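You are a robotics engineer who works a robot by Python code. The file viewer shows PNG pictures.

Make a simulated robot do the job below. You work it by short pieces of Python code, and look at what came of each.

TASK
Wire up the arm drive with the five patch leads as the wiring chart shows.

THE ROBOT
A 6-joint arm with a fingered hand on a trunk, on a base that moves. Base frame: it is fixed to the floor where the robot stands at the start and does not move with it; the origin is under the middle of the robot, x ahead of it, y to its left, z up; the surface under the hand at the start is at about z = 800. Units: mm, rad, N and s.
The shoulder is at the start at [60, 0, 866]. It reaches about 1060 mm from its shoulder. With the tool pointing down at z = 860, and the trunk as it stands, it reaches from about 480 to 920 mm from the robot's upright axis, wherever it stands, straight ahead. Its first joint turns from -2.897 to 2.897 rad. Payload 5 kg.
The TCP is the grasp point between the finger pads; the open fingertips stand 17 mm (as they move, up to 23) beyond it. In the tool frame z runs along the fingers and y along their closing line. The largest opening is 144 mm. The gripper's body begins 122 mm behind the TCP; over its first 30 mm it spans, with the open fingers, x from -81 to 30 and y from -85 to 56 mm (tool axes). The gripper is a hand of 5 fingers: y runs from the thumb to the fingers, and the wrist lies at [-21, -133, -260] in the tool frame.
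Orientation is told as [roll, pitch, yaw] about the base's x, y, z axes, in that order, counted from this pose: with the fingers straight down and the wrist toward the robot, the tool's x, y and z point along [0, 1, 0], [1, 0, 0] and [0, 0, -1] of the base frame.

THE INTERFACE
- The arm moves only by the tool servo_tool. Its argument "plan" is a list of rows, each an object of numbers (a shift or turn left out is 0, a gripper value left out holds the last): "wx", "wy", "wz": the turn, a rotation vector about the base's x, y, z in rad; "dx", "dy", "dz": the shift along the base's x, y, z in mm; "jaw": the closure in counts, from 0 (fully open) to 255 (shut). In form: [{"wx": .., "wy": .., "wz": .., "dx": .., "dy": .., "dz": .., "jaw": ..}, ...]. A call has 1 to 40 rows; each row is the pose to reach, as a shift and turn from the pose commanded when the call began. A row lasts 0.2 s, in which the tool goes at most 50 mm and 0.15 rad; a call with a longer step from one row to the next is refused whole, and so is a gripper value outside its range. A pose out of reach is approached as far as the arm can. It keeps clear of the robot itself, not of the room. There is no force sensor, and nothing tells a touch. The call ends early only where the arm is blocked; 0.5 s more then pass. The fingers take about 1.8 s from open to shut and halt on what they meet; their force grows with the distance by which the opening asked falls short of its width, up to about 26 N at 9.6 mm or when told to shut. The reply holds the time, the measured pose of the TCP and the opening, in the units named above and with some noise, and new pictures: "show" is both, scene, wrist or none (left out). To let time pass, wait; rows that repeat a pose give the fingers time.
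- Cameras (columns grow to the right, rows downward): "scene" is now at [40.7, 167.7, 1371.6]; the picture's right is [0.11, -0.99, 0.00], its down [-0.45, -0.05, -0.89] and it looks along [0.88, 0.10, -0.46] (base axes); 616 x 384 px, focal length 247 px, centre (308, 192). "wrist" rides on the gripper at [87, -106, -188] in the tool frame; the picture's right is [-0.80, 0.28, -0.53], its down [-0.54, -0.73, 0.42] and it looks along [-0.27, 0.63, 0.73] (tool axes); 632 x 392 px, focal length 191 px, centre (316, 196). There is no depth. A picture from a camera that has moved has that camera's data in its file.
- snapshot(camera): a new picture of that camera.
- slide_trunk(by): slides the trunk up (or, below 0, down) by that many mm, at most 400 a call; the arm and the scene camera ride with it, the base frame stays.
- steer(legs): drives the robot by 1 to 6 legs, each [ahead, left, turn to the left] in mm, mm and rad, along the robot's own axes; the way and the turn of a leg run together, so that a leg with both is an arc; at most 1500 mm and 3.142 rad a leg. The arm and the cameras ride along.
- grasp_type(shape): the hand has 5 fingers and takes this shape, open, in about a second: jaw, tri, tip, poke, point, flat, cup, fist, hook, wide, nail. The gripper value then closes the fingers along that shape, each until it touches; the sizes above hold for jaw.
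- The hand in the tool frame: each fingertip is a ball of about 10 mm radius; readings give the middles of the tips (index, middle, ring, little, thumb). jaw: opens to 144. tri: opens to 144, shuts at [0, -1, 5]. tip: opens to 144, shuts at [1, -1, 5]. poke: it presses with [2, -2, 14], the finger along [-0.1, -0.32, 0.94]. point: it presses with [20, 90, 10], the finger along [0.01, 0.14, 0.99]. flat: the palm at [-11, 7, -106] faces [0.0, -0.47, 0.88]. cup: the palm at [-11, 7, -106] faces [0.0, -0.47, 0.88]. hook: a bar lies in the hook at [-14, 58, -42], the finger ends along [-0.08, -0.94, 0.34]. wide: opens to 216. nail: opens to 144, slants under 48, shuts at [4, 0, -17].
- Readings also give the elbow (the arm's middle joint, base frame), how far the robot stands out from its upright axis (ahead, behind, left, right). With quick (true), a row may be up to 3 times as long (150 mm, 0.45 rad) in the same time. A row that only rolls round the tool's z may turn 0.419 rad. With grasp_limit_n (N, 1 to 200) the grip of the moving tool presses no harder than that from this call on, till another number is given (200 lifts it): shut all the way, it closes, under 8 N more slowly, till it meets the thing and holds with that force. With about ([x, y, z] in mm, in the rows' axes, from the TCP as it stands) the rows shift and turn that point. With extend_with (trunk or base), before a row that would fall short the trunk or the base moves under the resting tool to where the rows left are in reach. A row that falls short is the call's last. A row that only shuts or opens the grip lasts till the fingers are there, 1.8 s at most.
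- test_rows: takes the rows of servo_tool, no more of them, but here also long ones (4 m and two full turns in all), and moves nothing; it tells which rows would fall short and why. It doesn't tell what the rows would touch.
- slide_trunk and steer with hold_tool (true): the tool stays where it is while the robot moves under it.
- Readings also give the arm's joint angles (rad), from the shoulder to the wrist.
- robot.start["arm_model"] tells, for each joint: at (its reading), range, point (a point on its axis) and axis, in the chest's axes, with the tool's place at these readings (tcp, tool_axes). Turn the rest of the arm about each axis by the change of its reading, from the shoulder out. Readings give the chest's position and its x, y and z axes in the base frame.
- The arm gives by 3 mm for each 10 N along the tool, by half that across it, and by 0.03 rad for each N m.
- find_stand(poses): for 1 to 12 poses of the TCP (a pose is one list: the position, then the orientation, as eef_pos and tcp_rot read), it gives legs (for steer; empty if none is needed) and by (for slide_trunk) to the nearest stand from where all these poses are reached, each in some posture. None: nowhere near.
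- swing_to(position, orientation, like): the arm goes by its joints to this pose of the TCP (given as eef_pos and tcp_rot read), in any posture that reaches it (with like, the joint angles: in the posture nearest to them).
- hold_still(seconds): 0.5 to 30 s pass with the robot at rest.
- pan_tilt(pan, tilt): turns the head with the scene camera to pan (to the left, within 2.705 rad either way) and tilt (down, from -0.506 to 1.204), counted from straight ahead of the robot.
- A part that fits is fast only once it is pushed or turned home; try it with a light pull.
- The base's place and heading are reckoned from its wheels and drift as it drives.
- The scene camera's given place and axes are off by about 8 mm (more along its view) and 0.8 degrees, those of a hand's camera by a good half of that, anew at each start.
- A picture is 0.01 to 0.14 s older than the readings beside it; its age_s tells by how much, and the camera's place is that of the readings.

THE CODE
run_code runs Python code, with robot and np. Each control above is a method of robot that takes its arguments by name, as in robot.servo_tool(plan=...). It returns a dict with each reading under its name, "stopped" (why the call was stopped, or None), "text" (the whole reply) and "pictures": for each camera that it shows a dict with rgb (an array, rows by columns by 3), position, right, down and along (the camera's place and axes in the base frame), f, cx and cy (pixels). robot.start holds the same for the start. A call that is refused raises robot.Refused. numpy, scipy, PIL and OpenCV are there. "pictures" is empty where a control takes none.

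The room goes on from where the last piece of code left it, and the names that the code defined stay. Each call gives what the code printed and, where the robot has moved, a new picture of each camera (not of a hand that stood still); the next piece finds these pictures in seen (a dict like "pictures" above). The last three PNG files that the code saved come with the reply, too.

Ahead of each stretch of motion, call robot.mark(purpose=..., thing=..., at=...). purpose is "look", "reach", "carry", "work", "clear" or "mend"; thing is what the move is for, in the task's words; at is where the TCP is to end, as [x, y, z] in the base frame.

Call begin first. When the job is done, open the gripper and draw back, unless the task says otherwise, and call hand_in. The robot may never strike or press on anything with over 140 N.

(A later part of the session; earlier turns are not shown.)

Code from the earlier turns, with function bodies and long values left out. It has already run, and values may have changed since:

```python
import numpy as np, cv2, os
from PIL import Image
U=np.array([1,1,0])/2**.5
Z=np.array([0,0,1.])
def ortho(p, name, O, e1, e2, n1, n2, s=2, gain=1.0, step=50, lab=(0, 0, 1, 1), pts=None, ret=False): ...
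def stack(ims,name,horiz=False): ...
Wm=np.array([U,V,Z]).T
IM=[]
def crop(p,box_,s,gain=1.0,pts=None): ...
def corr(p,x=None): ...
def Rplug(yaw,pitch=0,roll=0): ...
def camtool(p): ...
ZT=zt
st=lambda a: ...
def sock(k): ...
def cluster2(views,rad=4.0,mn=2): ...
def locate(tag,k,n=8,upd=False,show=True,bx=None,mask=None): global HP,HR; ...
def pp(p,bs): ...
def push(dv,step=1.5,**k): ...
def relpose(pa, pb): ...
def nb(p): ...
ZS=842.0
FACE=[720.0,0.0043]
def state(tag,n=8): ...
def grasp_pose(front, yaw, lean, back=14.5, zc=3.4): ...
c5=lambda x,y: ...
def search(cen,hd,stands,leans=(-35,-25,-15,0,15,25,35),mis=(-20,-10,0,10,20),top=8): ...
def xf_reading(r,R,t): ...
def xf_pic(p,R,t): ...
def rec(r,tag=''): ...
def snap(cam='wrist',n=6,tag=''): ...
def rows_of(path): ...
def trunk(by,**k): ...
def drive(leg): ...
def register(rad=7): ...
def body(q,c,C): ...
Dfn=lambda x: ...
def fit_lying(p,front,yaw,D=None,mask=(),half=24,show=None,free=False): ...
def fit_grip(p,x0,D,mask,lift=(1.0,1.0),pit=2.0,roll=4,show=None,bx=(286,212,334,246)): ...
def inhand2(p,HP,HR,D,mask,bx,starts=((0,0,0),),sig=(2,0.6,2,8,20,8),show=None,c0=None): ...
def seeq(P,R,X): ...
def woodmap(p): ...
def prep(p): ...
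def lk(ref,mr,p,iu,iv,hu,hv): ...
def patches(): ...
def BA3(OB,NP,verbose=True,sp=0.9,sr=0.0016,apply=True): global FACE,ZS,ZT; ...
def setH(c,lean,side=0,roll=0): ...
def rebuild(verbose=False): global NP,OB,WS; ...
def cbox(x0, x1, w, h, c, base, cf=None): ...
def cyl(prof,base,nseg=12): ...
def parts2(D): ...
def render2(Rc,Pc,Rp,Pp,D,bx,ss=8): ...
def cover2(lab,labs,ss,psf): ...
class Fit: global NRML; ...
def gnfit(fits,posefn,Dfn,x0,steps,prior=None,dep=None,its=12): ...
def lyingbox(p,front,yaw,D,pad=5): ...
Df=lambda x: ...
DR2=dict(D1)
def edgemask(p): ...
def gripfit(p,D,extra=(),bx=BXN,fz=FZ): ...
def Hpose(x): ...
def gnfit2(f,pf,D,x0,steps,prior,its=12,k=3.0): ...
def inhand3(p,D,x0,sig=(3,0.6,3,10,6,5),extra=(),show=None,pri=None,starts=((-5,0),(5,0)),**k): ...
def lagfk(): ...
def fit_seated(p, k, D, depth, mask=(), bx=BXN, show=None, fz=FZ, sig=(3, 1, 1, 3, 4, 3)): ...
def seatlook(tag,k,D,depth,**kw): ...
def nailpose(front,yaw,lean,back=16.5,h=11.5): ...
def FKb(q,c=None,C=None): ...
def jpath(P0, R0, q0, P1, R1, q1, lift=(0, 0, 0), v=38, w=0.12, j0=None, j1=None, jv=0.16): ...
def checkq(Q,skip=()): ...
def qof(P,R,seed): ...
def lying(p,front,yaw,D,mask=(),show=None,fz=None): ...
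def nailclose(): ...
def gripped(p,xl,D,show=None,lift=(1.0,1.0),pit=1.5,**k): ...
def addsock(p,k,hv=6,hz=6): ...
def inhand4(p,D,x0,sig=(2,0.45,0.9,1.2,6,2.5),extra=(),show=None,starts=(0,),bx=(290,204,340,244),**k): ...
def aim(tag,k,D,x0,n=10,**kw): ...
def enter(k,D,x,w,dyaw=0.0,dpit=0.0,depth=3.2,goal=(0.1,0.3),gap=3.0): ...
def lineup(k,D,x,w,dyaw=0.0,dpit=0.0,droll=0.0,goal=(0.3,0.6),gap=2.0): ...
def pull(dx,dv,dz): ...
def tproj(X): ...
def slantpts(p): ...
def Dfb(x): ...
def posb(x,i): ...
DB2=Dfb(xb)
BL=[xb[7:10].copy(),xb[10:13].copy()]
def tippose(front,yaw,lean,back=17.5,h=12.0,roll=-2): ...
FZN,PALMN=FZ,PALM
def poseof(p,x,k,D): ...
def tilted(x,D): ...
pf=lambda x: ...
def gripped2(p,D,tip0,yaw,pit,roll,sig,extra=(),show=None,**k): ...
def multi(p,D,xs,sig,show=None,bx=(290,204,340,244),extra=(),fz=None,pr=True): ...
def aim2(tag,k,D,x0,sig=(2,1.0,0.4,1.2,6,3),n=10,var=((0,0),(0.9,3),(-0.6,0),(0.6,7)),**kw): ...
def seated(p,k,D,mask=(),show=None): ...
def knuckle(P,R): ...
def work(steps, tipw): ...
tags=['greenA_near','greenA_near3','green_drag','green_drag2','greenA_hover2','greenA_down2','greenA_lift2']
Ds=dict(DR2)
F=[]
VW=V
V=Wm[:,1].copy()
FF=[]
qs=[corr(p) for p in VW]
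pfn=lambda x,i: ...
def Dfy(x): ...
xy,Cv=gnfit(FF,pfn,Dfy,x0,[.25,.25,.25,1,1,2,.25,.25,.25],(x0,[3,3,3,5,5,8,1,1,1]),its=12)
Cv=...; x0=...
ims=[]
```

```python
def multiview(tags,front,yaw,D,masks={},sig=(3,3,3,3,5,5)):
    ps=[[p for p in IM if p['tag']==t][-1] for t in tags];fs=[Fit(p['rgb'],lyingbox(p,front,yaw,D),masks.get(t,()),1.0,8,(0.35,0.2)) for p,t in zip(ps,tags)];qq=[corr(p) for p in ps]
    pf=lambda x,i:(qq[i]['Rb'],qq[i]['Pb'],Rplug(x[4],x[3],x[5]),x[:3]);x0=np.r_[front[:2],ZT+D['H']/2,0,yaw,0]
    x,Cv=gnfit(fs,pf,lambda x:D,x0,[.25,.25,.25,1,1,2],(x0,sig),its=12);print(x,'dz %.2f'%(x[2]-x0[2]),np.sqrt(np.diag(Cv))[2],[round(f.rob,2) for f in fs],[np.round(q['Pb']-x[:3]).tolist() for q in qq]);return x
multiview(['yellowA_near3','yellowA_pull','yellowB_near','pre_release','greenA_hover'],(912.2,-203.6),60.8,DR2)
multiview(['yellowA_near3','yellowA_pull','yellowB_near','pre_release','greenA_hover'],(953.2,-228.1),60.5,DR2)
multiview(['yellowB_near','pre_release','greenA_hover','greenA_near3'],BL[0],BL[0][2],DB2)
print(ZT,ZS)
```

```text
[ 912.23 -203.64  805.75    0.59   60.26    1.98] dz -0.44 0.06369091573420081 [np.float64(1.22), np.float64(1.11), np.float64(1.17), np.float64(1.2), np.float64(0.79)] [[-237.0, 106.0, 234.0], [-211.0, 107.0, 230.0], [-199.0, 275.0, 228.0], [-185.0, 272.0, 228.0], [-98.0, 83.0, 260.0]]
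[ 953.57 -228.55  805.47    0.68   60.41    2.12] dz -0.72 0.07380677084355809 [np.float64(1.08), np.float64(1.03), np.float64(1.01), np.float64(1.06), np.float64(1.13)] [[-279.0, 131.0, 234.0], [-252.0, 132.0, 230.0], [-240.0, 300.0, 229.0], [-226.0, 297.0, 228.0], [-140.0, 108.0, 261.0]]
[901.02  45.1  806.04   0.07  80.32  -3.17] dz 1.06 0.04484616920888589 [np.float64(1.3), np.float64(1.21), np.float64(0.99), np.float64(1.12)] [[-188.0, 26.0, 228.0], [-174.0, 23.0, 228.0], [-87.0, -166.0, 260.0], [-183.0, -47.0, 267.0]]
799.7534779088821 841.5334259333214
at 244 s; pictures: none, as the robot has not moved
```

```python
work([(-2.2,0.4,0.5,0,0,0.8),(-4.4,0.9,1.5,-0.3,-0.4,1.8),(-5.2,1.2,2.3,-0.6,-1.0,2.4)],sock('cE')+[1,0.5,0.5])
w,x=aim2('greenA_near7','cE',DR2,[7.8,-0.55,-14.45,-23.7,-7,6],sig=(2,1,0.2,0.8,6,3),var=((0,0),(0.5,2)));print(knuckle(*camtool(w))-sock('cS'))
```

```text
t 245.1 pos [ 687.82 -113.27  833.5 ] err [-1.26  1.02  1.47] rot err(deg) [  8.47 -19.   -89.03] w 7.8 q [-0.834, 0.955, 0.0, 1.445, -1.096, 1.499, 2.442]
rot [-0.06 -0.05 -0.18] obs 56 w 7.8 [6.3, 13.9, -15.1] [2.0, -15.7, -18.4]
[  7.71  -0.58 -14.38 -24.55  -3.97   6.42] rob 0.784 tip [30.74 -2.34 -3.86]
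[  7.71  -0.55 -14.36 -24.54  -3.89   6.51] rob 0.781 tip [30.73 -2.27 -3.85]
tip-sock [-1.4  -0.38  1.56] yaw 2.9 up -9.8 roll 3.4 TCP-sock [-30.12  -3.17  -9.92] lag [ 0.    1.38 -0.42]
[-32.64 -13.88  16.15]
at 245 s; pictures: scene, wrist, a.png
```

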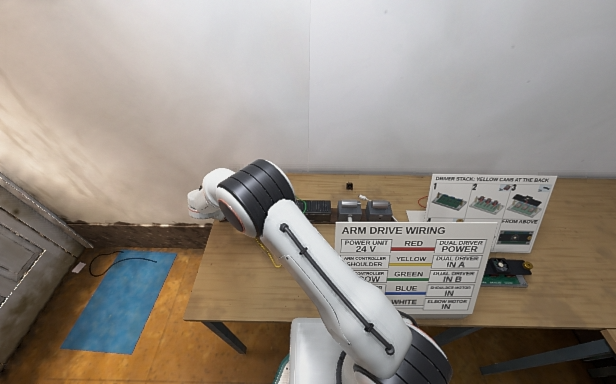

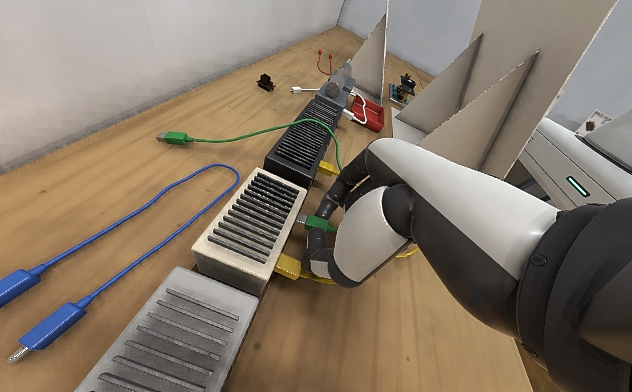

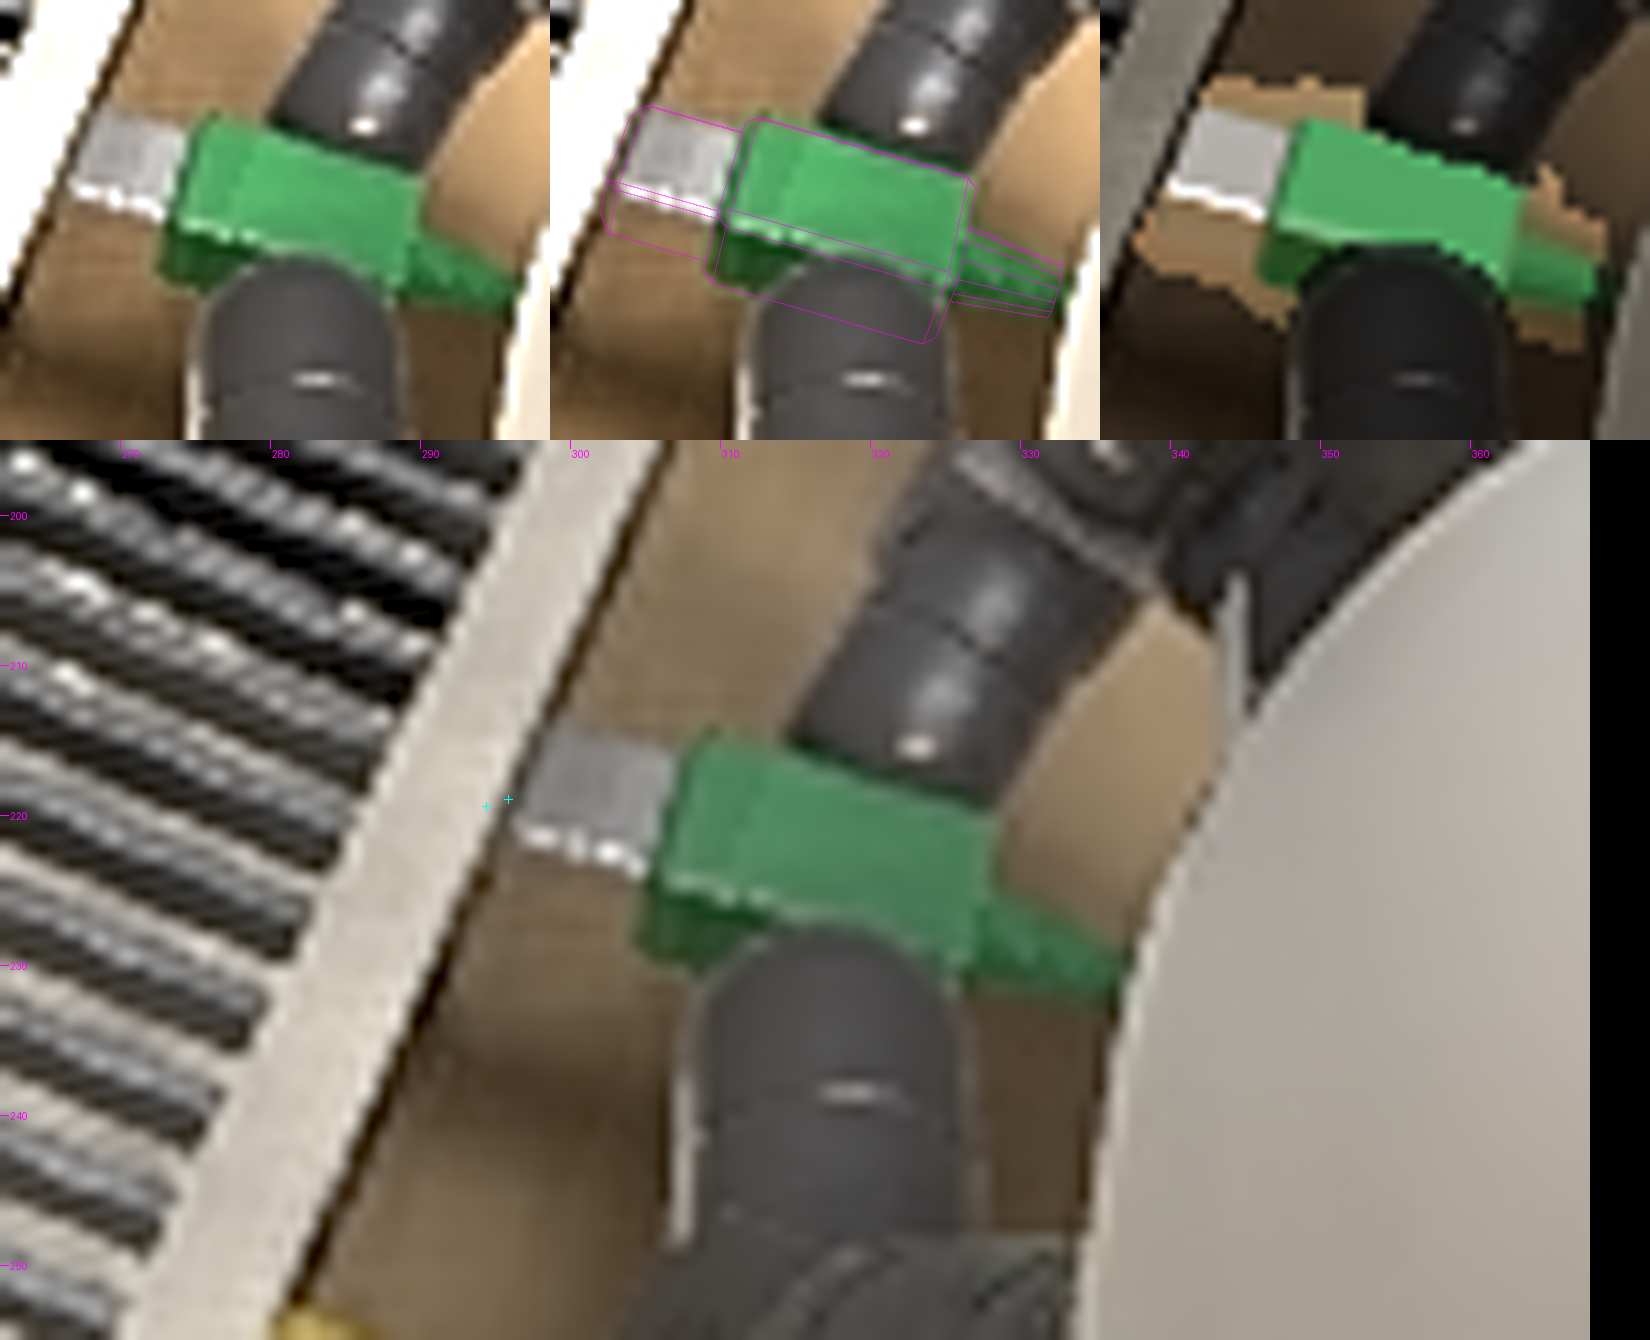

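```python
work([(0.4,0.4,0.1,1.2,0,0),(1.4,0.6,0.1,2.2,0,0),(2.8,0.6,0.1,2.5,0,0),(4.2,0.6,0.0,2.5,0,0),(5.6,0.6,-0.1,2.5,0,0)],sock('cE')+[-1.4,-0.4,1.5])
w,x=aim2('greenA_in5','cE',DR2,x,sig=(2,1,0.2,1.2,6,3),var=((0,0),(0.5,2)));print(knuckle(*camtool(w))-sock('cS'))
```

```text
t 246.8 pos [ 691.57 -116.31  830.1 ] err [-3.26 -1.37 -1.83] rot err(deg) [  9.42 -19.12 -89.1 ] w 8.3 q [-0.833, 0.946, 0.0, 1.471, -1.115, 1.463, 2.447]
rot [-0.18 -0.38 -0.27] obs 55 w 8.3 [6.8, 14.3, -15.6] [2.0, -15.7, -18.4]
[  8.01  -0.4  -14.31 -24.98  -8.3    7.2 ] rob 0.938 tip [30.76 -4.06 -3.71]
[  8.    -0.41 -14.3  -24.94  -8.34   7.43] rob 0.936 tip [30.76 -4.09 -3.71]
tip-sock [1.36 0.43 0.1 ] yaw 9.7 up -10.1 roll 4.9 TCP-sock [-27.15  -5.4  -11.28] lag [-2.77 -0.2  -1.7 ]
[-31.63 -16.19  14.68]
at 247 s; pictures: scene, wrist, a.png
```

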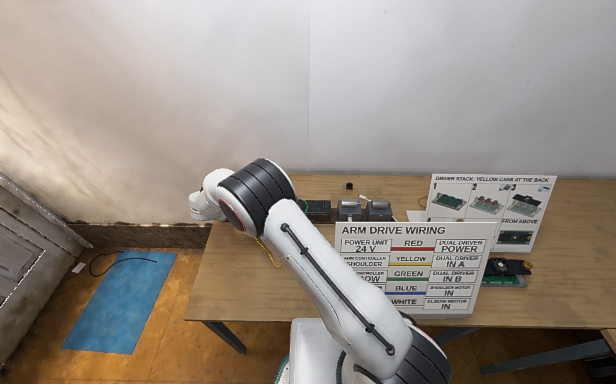

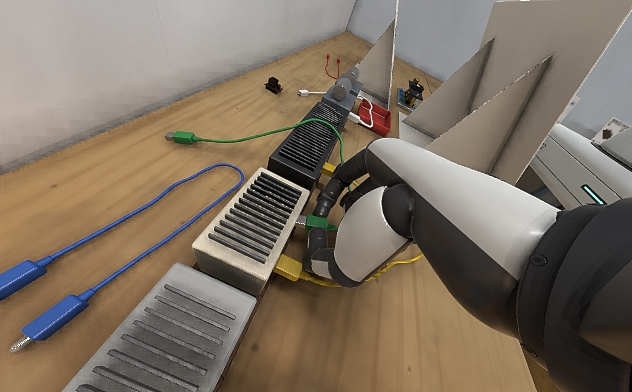

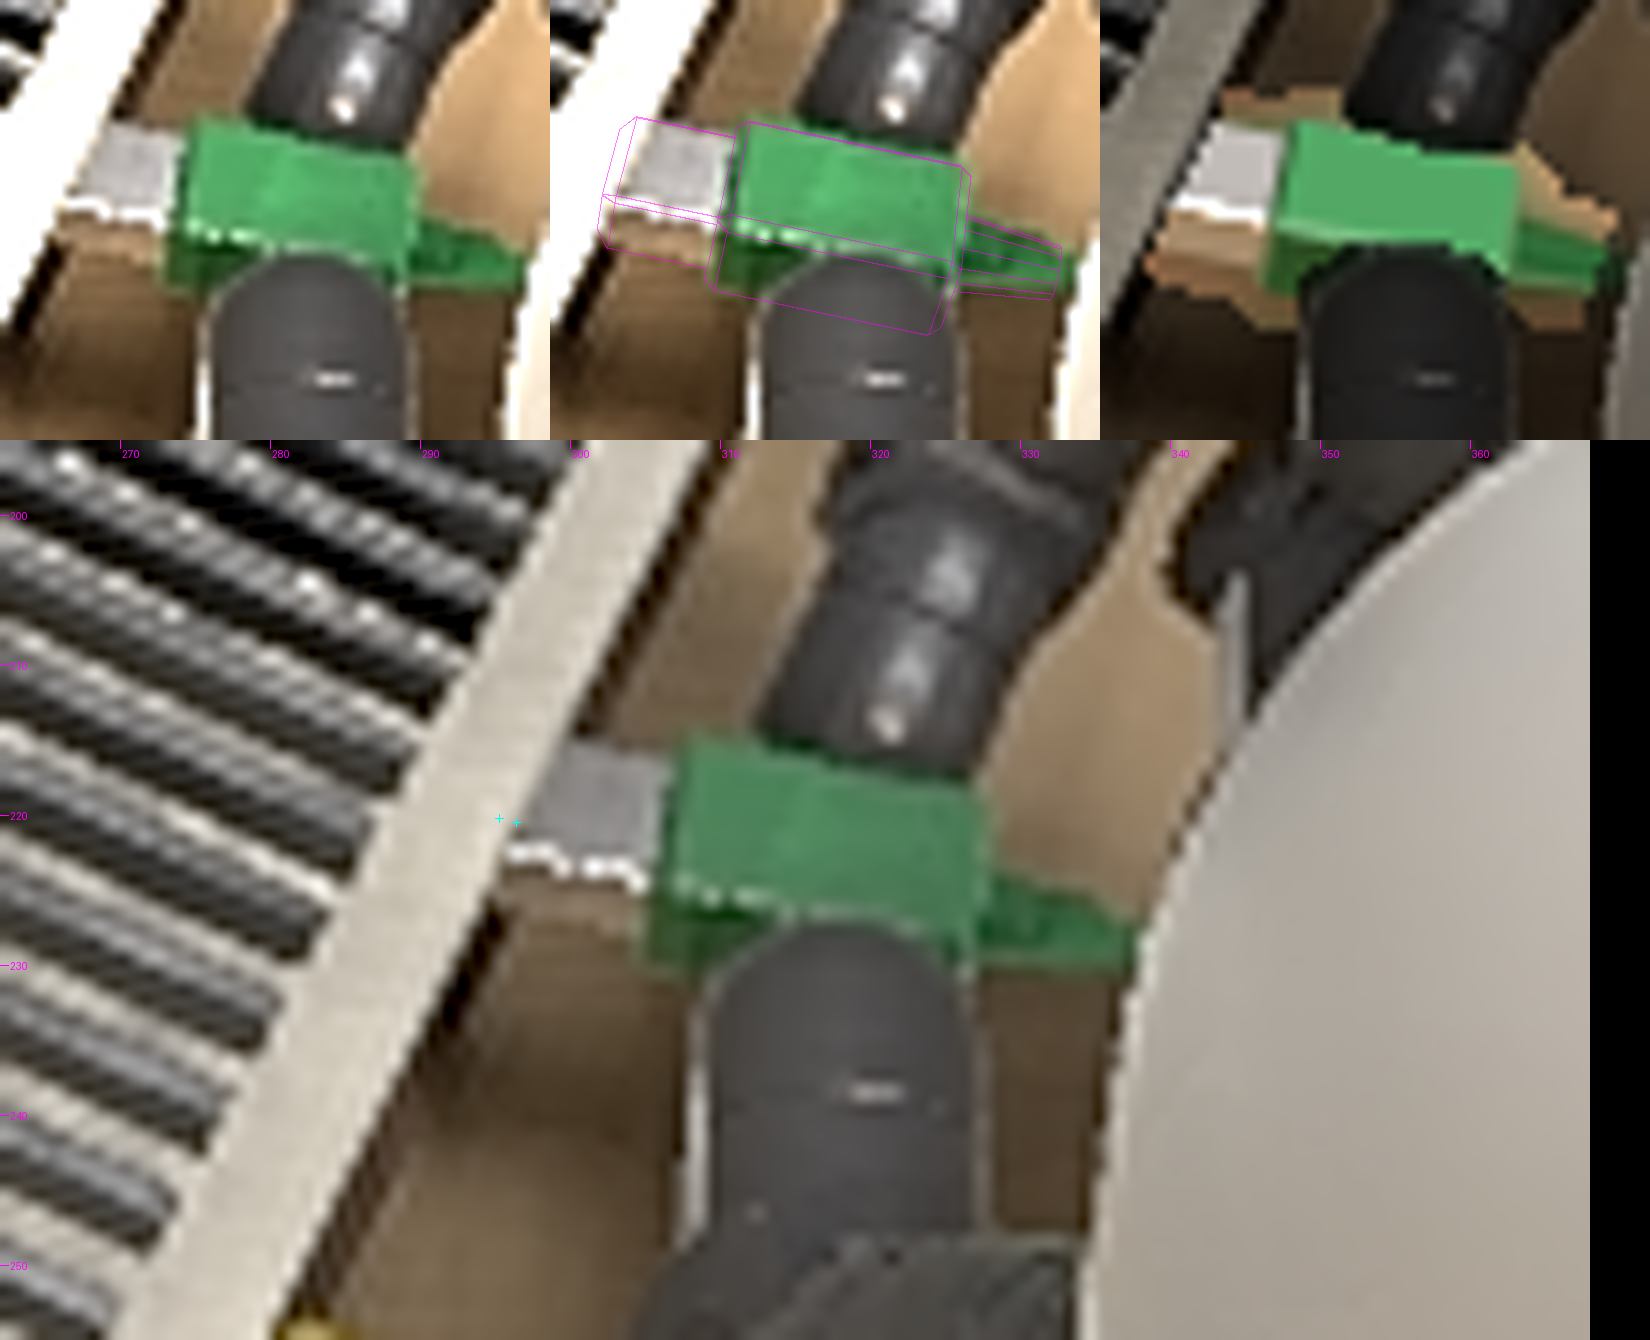

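```python
def bestfit(p,D,base,sides,sig=(3,1.5,0.2,0.6,6,3),rolls=(0,4),ys=(-1,0.3)):
    return multi(p,D,[[base[0],y,base[2],base[3],s_,r] for s_ in sides for r,y in zip(rolls,ys[::-1])],sig,pr=False)[0]
for gi,fr,k,ids in((57,None,'INA',(68,69,70,72,73)),(86,None,'cS',(87,88,89,90,91,92))):
    p=IM[gi];tp,tR=camtool(p);hd_=tR[:,0].copy();hd_[2]=0;hd_/=np.linalg.norm(hd_);yw=np.degrees(np.arctan2(hd_[1],hd_[0]));c=tp+tR@[3.6,-0.5,-17]+hd_*16.5
    xs=[gripped(p,np.r_[c[:2]+d*np.array([-hd_[1],hd_[0]]),yw+dy],DR2,lift=(0,0.3),pit=0.7,fz=FZN) for d,dy in((0,0),(0.8,4))];xt=xs[0];f0=np.array(p['r']['fingertips'])[[0,4],2].mean()
    for i in ids:
        p=IM[i];ft=np.array(p['r']['fingertips'])[[0,4]];b=xt.copy();b[2]+=ft[:,2].mean()-f0
        rob,xx=bestfit(p,DR2,b,(-6,1,7));print(i,p['tag'],xx,'rob %.2f'%rob,ft.tolist());print('    ',poseof(p,xx,k,DR2))
```

```text
moved [-3.93  1.57  0.05  0.4  -4.82 -4.85] lift 0.1 in hand [  1.67   0.21 -13.28 -18.58   4.82  -4.81] rob 1.09 [4.4, 15.0, -16.6] [2.9, -16.7, -19.7]
moved [-3.32  1.47  0.03  0.09 -8.58 -4.16] lift 0.0 in hand [  2.24   0.09 -13.07 -18.26   4.57  -4.14] rob 1.15 [4.4, 15.0, -16.6] [2.9, -16.7, -19.7]
68 yellowA_near [  1.45   0.2  -12.61 -18.73   2.94   4.13] rob 1.14 [[3.8, 14.8, -16.7], [3.9, -17.3, -18.1]]
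     tip-sock [-7.6  -1.64 -5.34] yaw -2.9 up -9.5 roll 3.3 TCP-sock [-32.01  -0.27 -13.82] lag [ 0.56  1.24 -0.15]
69 yellowA_in1 [  0.02   0.45 -12.62 -18.76  -0.54   4.04] rob 1.04 [[3.8, 14.8, -16.7], [3.2, -17.4, -18.2]]
     tip-sock [-0.46 -1.08 -5.21] yaw 0.6 up -9.5 roll 3.7 TCP-sock [-23.46  -0.97 -13.48] lag [-3.39  1.43 -0.12]
70 yellowA_back [ -0.59   0.3  -12.45 -19.18   3.63   7.25] rob 1.12 [[3.8, 14.8, -16.7], [5.4, -18.3, -17.9]]
     tip-sock [-5.52 -4.2  -6.39] yaw -3.6 up -9.9 roll 6.2 TCP-sock [-27.87  -2.4  -14.24] lag [ 0.2   1.21 -0.87]
72 yellowA_near3 [  0.14   0.2  -12.96 -18.91   3.41   1.9 ] rob 1.64 [[3.8, 14.8, -16.7], [4.4, -17.0, -18.9]]
     tip-sock [-6.6   1.53  2.13] yaw 2.2 up 6.8 roll 0.8 TCP-sock [-26.3    0.95 -12.62] lag [ 0.16  1.67 -0.75]
73 yellowA_in2 [ -0.11   0.29 -12.99 -18.89   0.76   4.32] rob 1.53 [[3.8, 14.8, -16.7], [4.4, -17.0, -18.9]]
     tip-sock [3.07 1.39 2.43] yaw 5.0 up 6.7 roll 2.9 TCP-sock [-16.35  -0.24 -12.21] lag [-0.89  0.78 -0.84]
moved [ 0.24  0.08  0.02  0.    0.29 -4.09] lift 0.0 in hand [  5.85  -0.24 -12.33 -16.21  -0.23  -4.31] rob 1.43 [5.3, 13.3, -16.8] [4.1, -18.9, -18.6]
moved [ 0.18  0.    0.02 -0.04 -3.51 -3.87] lift 0.0 in hand [  5.84  -0.21 -12.34 -16.17  -0.42  -4.09] rob 1.44 [5.3, 13.3, -16.8] [4.1, -18.9, -18.6]
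87 yellowB_near [  7.02   1.28 -10.31 -16.28   8.28   1.18] rob 1.49 [[3.8, 15.0, -14.0], [6.2, -17.3, -17.2]]
     tip-sock [-6.31 -5.7  -1.99] yaw -8.6 up 0.7 roll -1.3 TCP-sock [-35.18  -1.15 -14.22] lag [ 0.15  0.96 -1.01]
88 yellowB_in1 [  5.49   0.46 -11.75 -16.16  -5.21   4.2 ] rob 1.42 [[6.9, 14.8, -15.6], [4.3, -15.9, -18.7]]
     tip-sock [-0.34  4.42 -2.38] yaw 8.5 up -0.2 roll 1.4 TCP-sock [-27.41   0.38 -15.1 ] lag [-1.35  0.84 -1.9 ]
89 yellowB_back [  5.97   0.61 -11.25 -16.01   7.12  -2.28] rob 1.55 [[4.0, 14.0, -15.7], [6.0, -17.4, -17.6]]
     tip-sock [-5.19 -1.38 -0.62] yaw -3.8 up 0.5 roll -5.0 TCP-sock [-33.1    0.15 -13.33] lag [-0.04  0.62 -1.32]
90 yellowB_near2 [  6.12   0.62 -11.26 -16.4    5.92  -1.73] rob 1.65 [[4.0, 14.0, -15.7], [6.0, -17.4, -17.6]]
     tip-sock [-2.06  1.13 -0.03] yaw -1.3 up 1.7 roll -4.6 TCP-sock [-29.79   1.47 -13.39] lag [-0.03  0.85 -1.39]
91 yellowB_in2 [  5.15   0.71 -11.31 -16.23   4.67  -2.24] rob 1.84 [[4.0, 14.0, -15.7], [4.1, -17.3, -17.7]]
     tip-sock [ 1.34  0.36 -0.59] yaw 0.2 up 1.8 roll -3.6 TCP-sock [-25.48   0.57 -13.73] lag [-0.72  0.3  -2.24]
92 yellowB_in3 [  4.91   2.74 -11.68 -16.55  -5.29  -4.19] rob 1.49 [[7.7, 15.3, -15.2], [2.8, -15.3, -18.8]]
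     tip-sock [ 5.84  0.99 -0.03] yaw 9.6 up 1.2 roll -5.8 TCP-sock [-20.44  -0.94 -13.24] lag [-2.68 -2.61 -2.04]
at 247 s; pictures: none, as the robot has not moved
```

```python
work([(-2.0,0,0.3,0,0,-0.6),(-3.6,0,1.2,0,0,-1.6),(-4.2,-0.1,2.0,0,0,-2.5)],sock('cE')+[1.3,0.4,0.1])
w,x=aim2('greenA_near8','cE',DR2,[7.8,-0.5,-14.35,-24.6,-6,6.5],sig=(2,1,0.2,0.8,6,3),var=((0,0),(0.5,2)));print(knuckle(*camtool(w))-sock('cS'))
```

```text
t 248.0 pos [ 690.01 -115.6   833.9 ] err [-0.61 -0.07 -0.3 ] rot err(deg) [  9.53 -22.57 -87.82] w 7.8 q [-0.845, 0.962, 0.0, 1.449, -1.148, 1.52, 2.419]
rot [-0.12 -0.31  0.1 ] obs 53 w 7.8 [3.7, 14.6, -15.4] [2.0, -15.7, -18.4]
[  7.    -0.35 -14.31 -25.12  -6.36   7.39] rob 0.907 tip [29.83 -3.16 -3.6 ]
[  7.08   0.06 -14.28 -25.45  -7.42   6.95] rob 0.922 tip [29.8  -3.21 -3.48]
tip-sock [-0.8   0.01  2.53] yaw 7.6 up -10.6 roll 2.1 TCP-sock [-28.46  -5.48  -8.31] lag [ 0.11  0.32 -0.96]
[-33.18 -15.23  15.79]
at 248 s; pictures: scene, wrist, a.png
```

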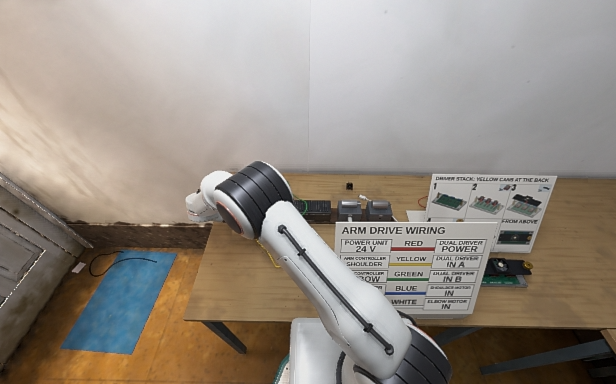

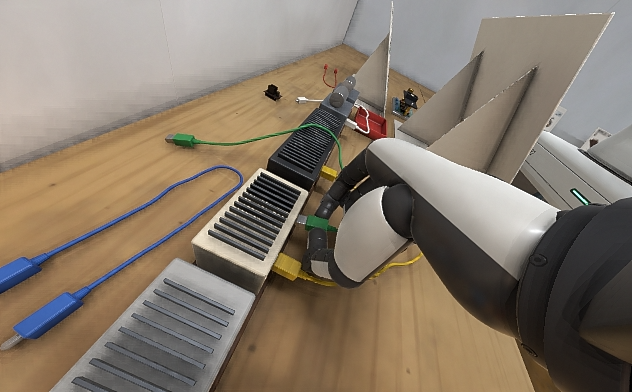

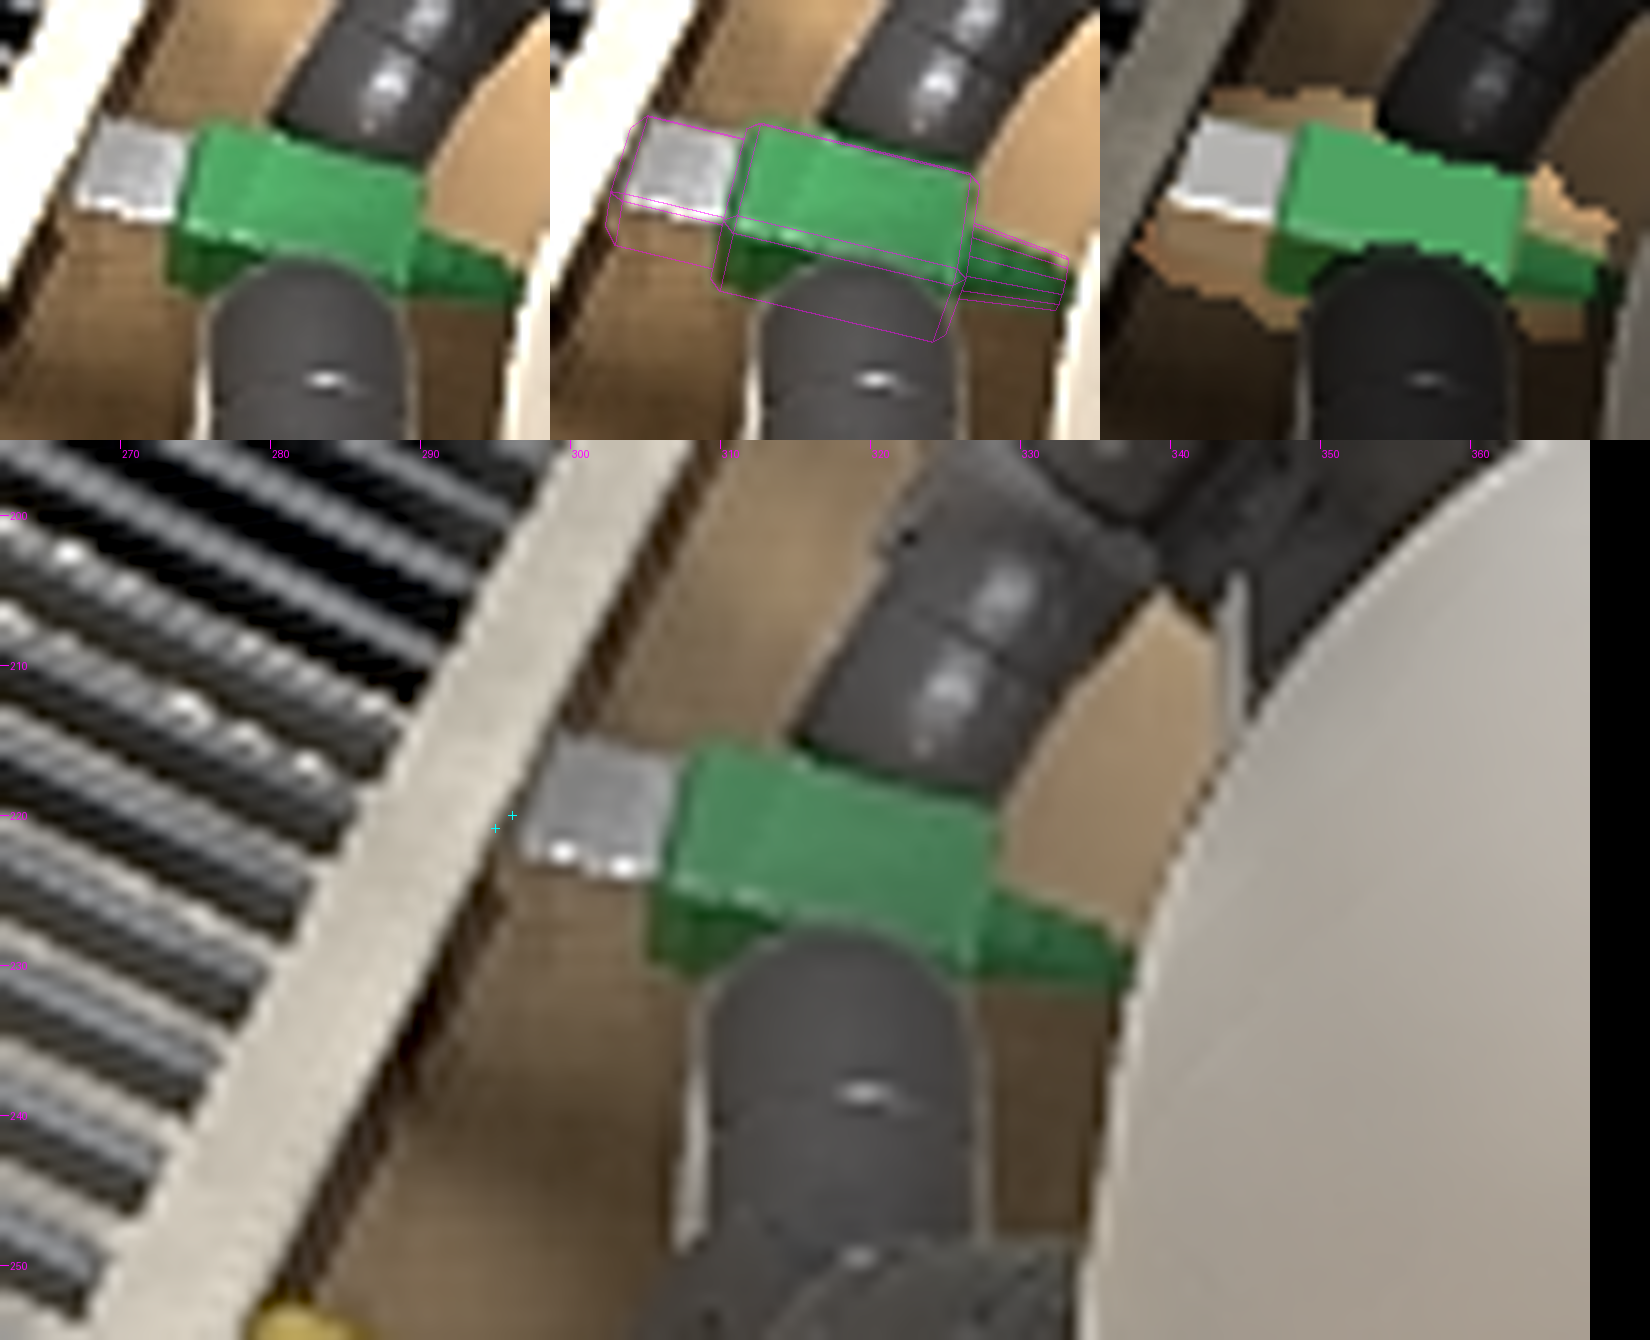

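```python
work([(0.8,0.4,-0.2,0,0,0),(2.0,0.6,-0.3,0,0,0),(3.3,0.7,-0.4,0,0,0),(4.6,0.7,-0.5,0,0,0)],sock('cE')+[-0.8,0,2.5])
w,x=aim2('greenA_in6','cE',DR2,x,sig=(2,1,0.2,1.2,6,3),var=((0,0),(0.5,2)));print(knuckle(*camtool(w))-sock('cS'))
```

```text
t 249.6 pos [ 692.21 -114.26  833.6 ] err [-3.02  0.58 -0.1 ] rot err(deg) [  9.49 -22.61 -87.81] w 7.8 q [-0.843, 0.969, 0.0, 1.436, -1.15, 1.524, 2.412]
rot [-0.12 -0.29  0.12] obs 55 w 7.8 [3.8, 14.5, -15.2] [2.0, -15.7, -18.4]
[  6.58  -0.5  -14.25 -25.63  -7.54   8.21] rob 0.804 tip [29.25 -3.83 -3.37]
[  6.59  -0.24 -14.29 -26.05  -7.84   7.37] rob 0.810 tip [29.17 -3.7  -3.25]
tip-sock [1.05 1.43 1.43] yaw 8.8 up -11.2 roll 3.2 TCP-sock [-26.1   -4.67  -8.95] lag [-2.12  0.43 -1.11]
[-30.83 -14.42  15.15]
at 250 s; pictures: scene, wrist, a.png
```

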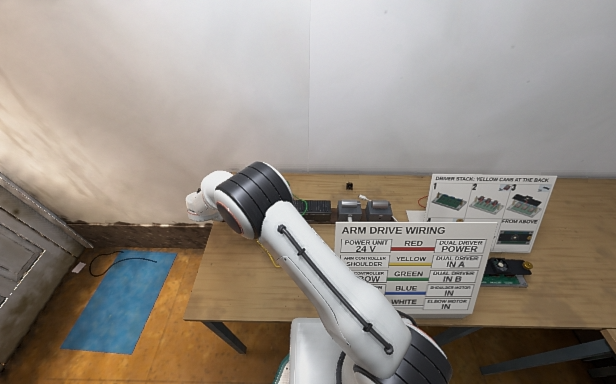

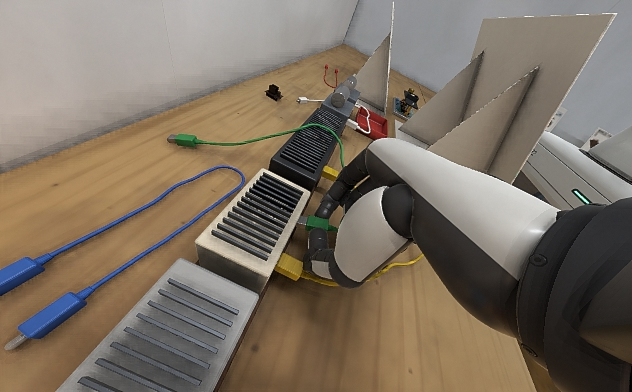

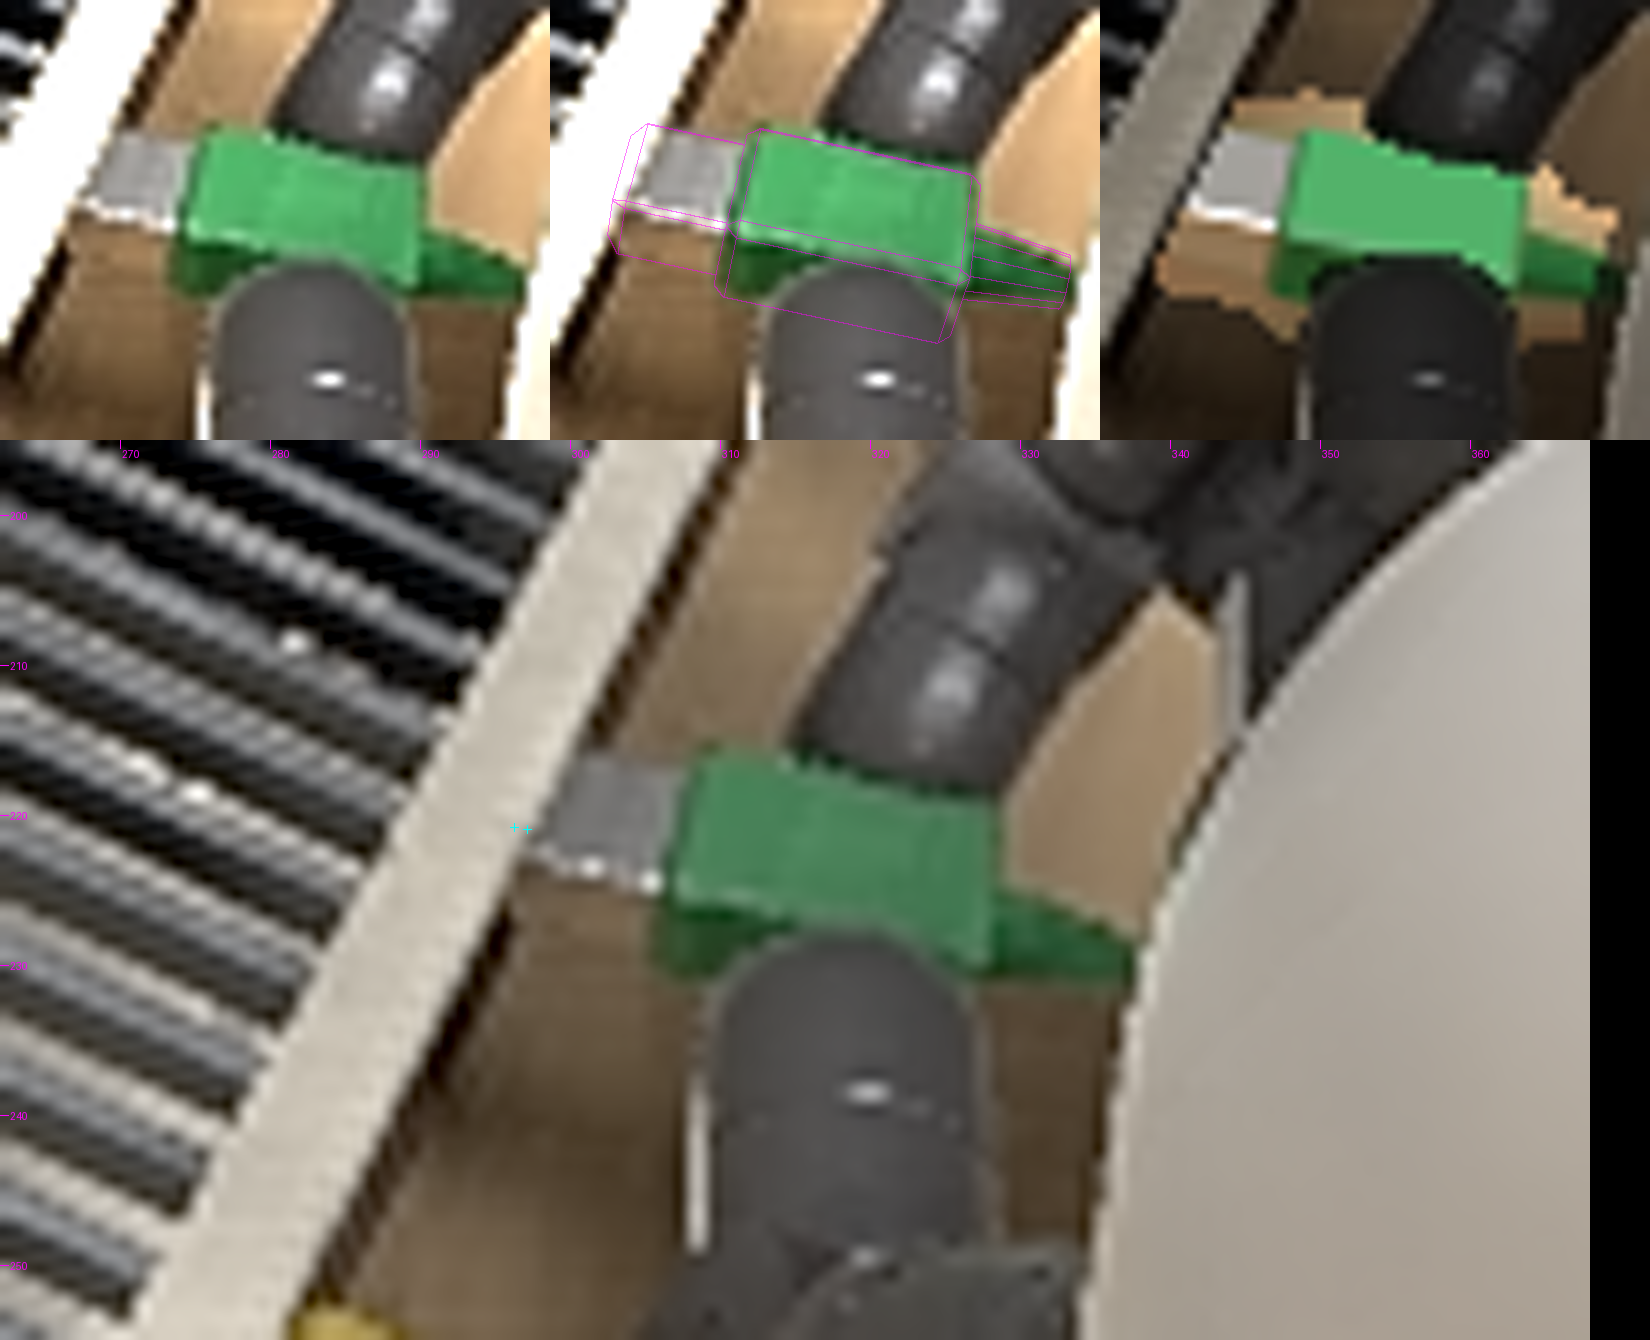

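```python
sh=[]
for t in ('greenA_near3','greenA_near4','greenA_near5','greenA_near6','greenA_in3','greenA_in4','greenA_near7','greenA_in5','greenA_near8','greenA_in6'):
    p=[p for p in IM if p['tag']==t][0];mk_=[[(302.5,245),(301.5,262),(303,271),(312,274),(325,280),(325,245)]] if t!='greenA_near3' else []
    seated(p,'cS',DR2,mask=mk_);print('    knuckle',knuckle(*camtool(p))-sock('cS'),p['r']['fingertips'][4]);sh.append(crop(p,(270,245,325,290),6,1.5))
stack([Image.fromarray(np.hstack([np.array(a) for a in sh[i:i+5]])) for i in (0,5)],'a.png')
```

```text
greenA_near3 cS front-sock [-0.67  0.02 -0.18] down,yaw,roll [-0.8   1.66  5.21] rob 1.38
    knuckle [-37.47 -12.84  44.93] [2.0, -7.7, 2.3]
greenA_near4 cS front-sock [-0.37  0.19 -0.25] down,yaw,roll [-2.63 -2.4   1.66] rob 1.48
    knuckle [-37.25 -10.42  12.02] [0.2, -16.0, -19.3]
greenA_near5 cS front-sock [-0.2  -0.45  0.02] down,yaw,roll [-2.55 -0.44 -1.73] rob 1.20
    knuckle [-37.57 -13.98  14.48] [3.2, -16.9, -18.7]
greenA_near6 cS front-sock [-0.45  0.09 -0.19] down,yaw,roll [-2.72 -0.87  4.23] rob 1.16
    knuckle [-34.24 -16.79  16.1 ] [3.2, -16.9, -18.7]
greenA_in3 cS front-sock [-0.83  0.29  0.04] down,yaw,roll [-2.43 -0.71  4.47] rob 1.02
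    knuckle [-30.17 -15.36  15.95] [1.1, -17.3, -18.4]
greenA_in4 cS front-sock [ 0.1  -0.46 -0.21] down,yaw,roll [-1.7  -0.21 -0.98] rob 1.23
    knuckle [-29.86 -15.92  13.68] [0.4, -16.3, -17.7]
greenA_near7 cS front-sock [-0.46  0.3  -0.27] down,yaw,roll [-2.36 -0.58  4.14] rob 1.04
    knuckle [-32.65 -13.88  16.13] [2.0, -15.7, -18.4]
greenA_in5 cS front-sock [-0.53  0.14 -0.25] down,yaw,roll [-2.87 -0.52  4.66] rob 1.04
    knuckle [-31.64 -16.19  14.64] [2.0, -15.7, -18.4]
greenA_near8 cS front-sock [-0.32 -0.17 -0.07] down,yaw,roll [-0.4  -2.08  2.9 ] rob 1.22
    knuckle [-33.18 -15.22  15.79] [2.0, -15.7, -18.4]
greenA_in6 cS front-sock [-0.41  0.1  -0.31] down,yaw,roll [-1.79 -0.74  4.77] rob 0.95
    knuckle [-30.83 -14.42  15.15] [2.0, -15.7, -18.4]
at 250 s; pictures: a.png
```

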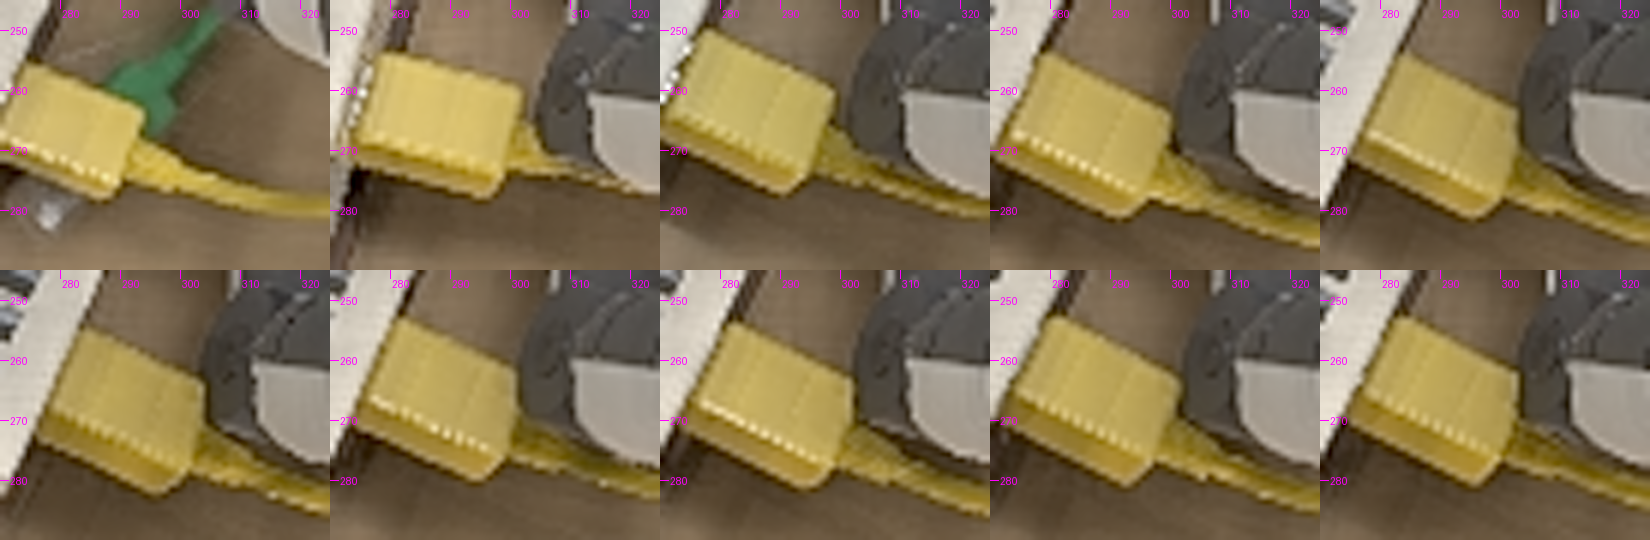

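```python
for t in ('greenA_lift2','greenA_near4','greenA_near5','greenA_near6','greenA_near7','greenA_near8','greenA_in6'):
    p=[p for p in IM if p['tag']==t][0];s0={'greenA_near4':-12.5,'greenA_near7':-4}.get(t,-6.5);print(t)
    o=multi(p,DR2,[[7.5,-0.5,-14.4,l,s0-0.5*(l+24),6] for l in(-21,-30)],(3,2,0.3,10,8,6));print('   ',poseof(p,o[0][1],'cE',DR2))
```

```text
greenA_lift2
[  7.27   0.14 -14.23 -23.07  -5.8    3.96] rob 1.058 tip [30.49 -2.42 -4.34]
[  7.08   0.3  -14.36 -28.88  -2.71   2.9 ] rob 1.076 tip [29.27 -0.9  -2.12]
    tip-sock [-124.78  -41.03   -8.82] yaw 97.6 up -10.8 roll 4.7 TCP-sock [-121.43  -69.82  -19.53] lag [-1.12 -0.55 -0.31]
greenA_near4
[  6.29  -0.64 -14.37 -23.28 -13.16   5.72] rob 0.851 tip [28.98 -6.41 -4.61]
[  6.29  -0.69 -14.38 -23.33 -12.94   5.85] rob 0.853 tip [28.99 -6.37 -4.59]
    tip-sock [-11.45   3.62   0.58] yaw 4.2 up -0.9 roll 3.8 TCP-sock [-37.16   0.61 -14.67] lag [-2.83  0.37  0.22]
greenA_near5
[  7.77  -0.52 -14.33 -24.87  -5.97   6.42] rob 0.909 tip [30.66 -3.16 -3.72]
[  7.71  -0.49 -14.34 -25.44  -5.67   6.38] rob 0.907 tip [30.51 -2.99 -3.49]
    tip-sock [-6.07  0.93 -1.59] yaw 5.4 up -10.5 roll 5.2 TCP-sock [-34.61  -2.49 -12.8 ] lag [ 0.56  1.74 -1.66]
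greenA_near6
[  7.48  -0.31 -14.34 -26.88  -4.66   5.41] rob 0.874 tip [30.03 -2.38 -2.91]
[  7.5   -0.31 -14.35 -27.03  -4.7    5.71] rob 0.872 tip [30.02 -2.38 -2.86]
    tip-sock [-2.62 -2.24 -0.57] yaw 5.2 up -13.0 roll 3.6 TCP-sock [-30.97  -5.68 -10.56] lag [-0.09  0.65 -1.13]
greenA_near7
[  7.43  -0.35 -14.31 -26.71  -2.71   6.17] rob 0.779 tip [30.07 -1.55 -2.92]
[  7.44  -0.36 -14.31 -26.7   -2.93   6.11] rob 0.781 tip [30.07 -1.65 -2.93]
    tip-sock [-1.82 -1.16  0.51] yaw 1.5 up -11.9 roll 2.9 TCP-sock [-30.13  -3.17  -9.95] lag [-0.01  1.38 -0.44]
greenA_near8
[  6.81  -0.27 -14.3  -27.23  -5.06   6.94] rob 0.902 tip [29.28 -2.5  -2.73]
[  6.65  -0.07 -14.32 -30.18  -3.55   6.23] rob 0.901 tip [28.54 -1.64 -1.59]
    tip-sock [-1.45 -1.78  0.43] yaw 4.3 up -15.3 roll 0.7 TCP-sock [-28.46  -5.48  -8.31] lag [ 0.12  0.32 -0.96]
greenA_in6
[  6.51  -0.61 -14.32 -27.02  -6.47   8.27] rob 0.810 tip [28.96 -3.47 -2.87]
[  6.46  -0.31 -14.31 -28.13  -6.52   7.48] rob 0.792 tip [28.69 -3.19 -2.42]
    tip-sock [0.78 0.67 0.44] yaw 7.5 up -13.6 roll 2.5 TCP-sock [-26.1   -4.67  -8.95] lag [-2.12  0.43 -1.11]
at 250 s; pictures: none, as the robot has not moved
```

```python
tp,tR=camtool(IM[-1]);pin=tp+tR@[3,-0.5,-16.5]
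work([(-2.4,0,0,0,0,0),(-3.6,0,0,0,-1.6,0),(-3.9,-0.2,0.0,0,-3.4,0),(-2.8,-0.2,0.1,0,-3.6,0),(-1.5,-0.2,0.1,0,-3.6,0),(-0.2,-0.2,0.1,0,-3.6,0),(0.8,-0.2,0.1,0,-3.6,0)],pin)
w,x=aim2('greenA_in7','cE',DR2,[6.8,-0.3,-13.8,-27.5,-6,7],sig=(2,1,0.2,2,6,3),var=((0,0),(0.5,2)));print(knuckle(*camtool(w))-sock('cS'))
```

```text
t 251.6 pos [ 693.9  -114.26  833.2 ] err [-3.16  0.78 -0.73] rot err(deg) [ 14.98 -22.34 -87.47] w 8.3 q [-0.855, 0.965, 0.0, 1.463, -1.176, 1.497, 2.501]
rot [ 0.2  -0.1  -0.21] obs 51 w 8.3 [3.7, 13.7, -15.0] [0.9, -15.4, -17.5]
[  5.53  -0.46 -13.78 -29.79  -8.64   6.45] rob 0.876 tip [27.29 -4.27 -1.32]
[  5.53  -0.36 -13.77 -30.13  -8.84   6.72] rob 0.858 tip [27.21 -4.26 -1.18]
tip-sock [1.06 1.36 0.3 ] yaw 9.4 up -12.4 roll 2.3 TCP-sock [-24.2   -4.63  -8.96] lag [-2.07  0.67 -1.33]
[-30.11 -14.48  15.09]
at 252 s; pictures: scene, wrist, a.png
```

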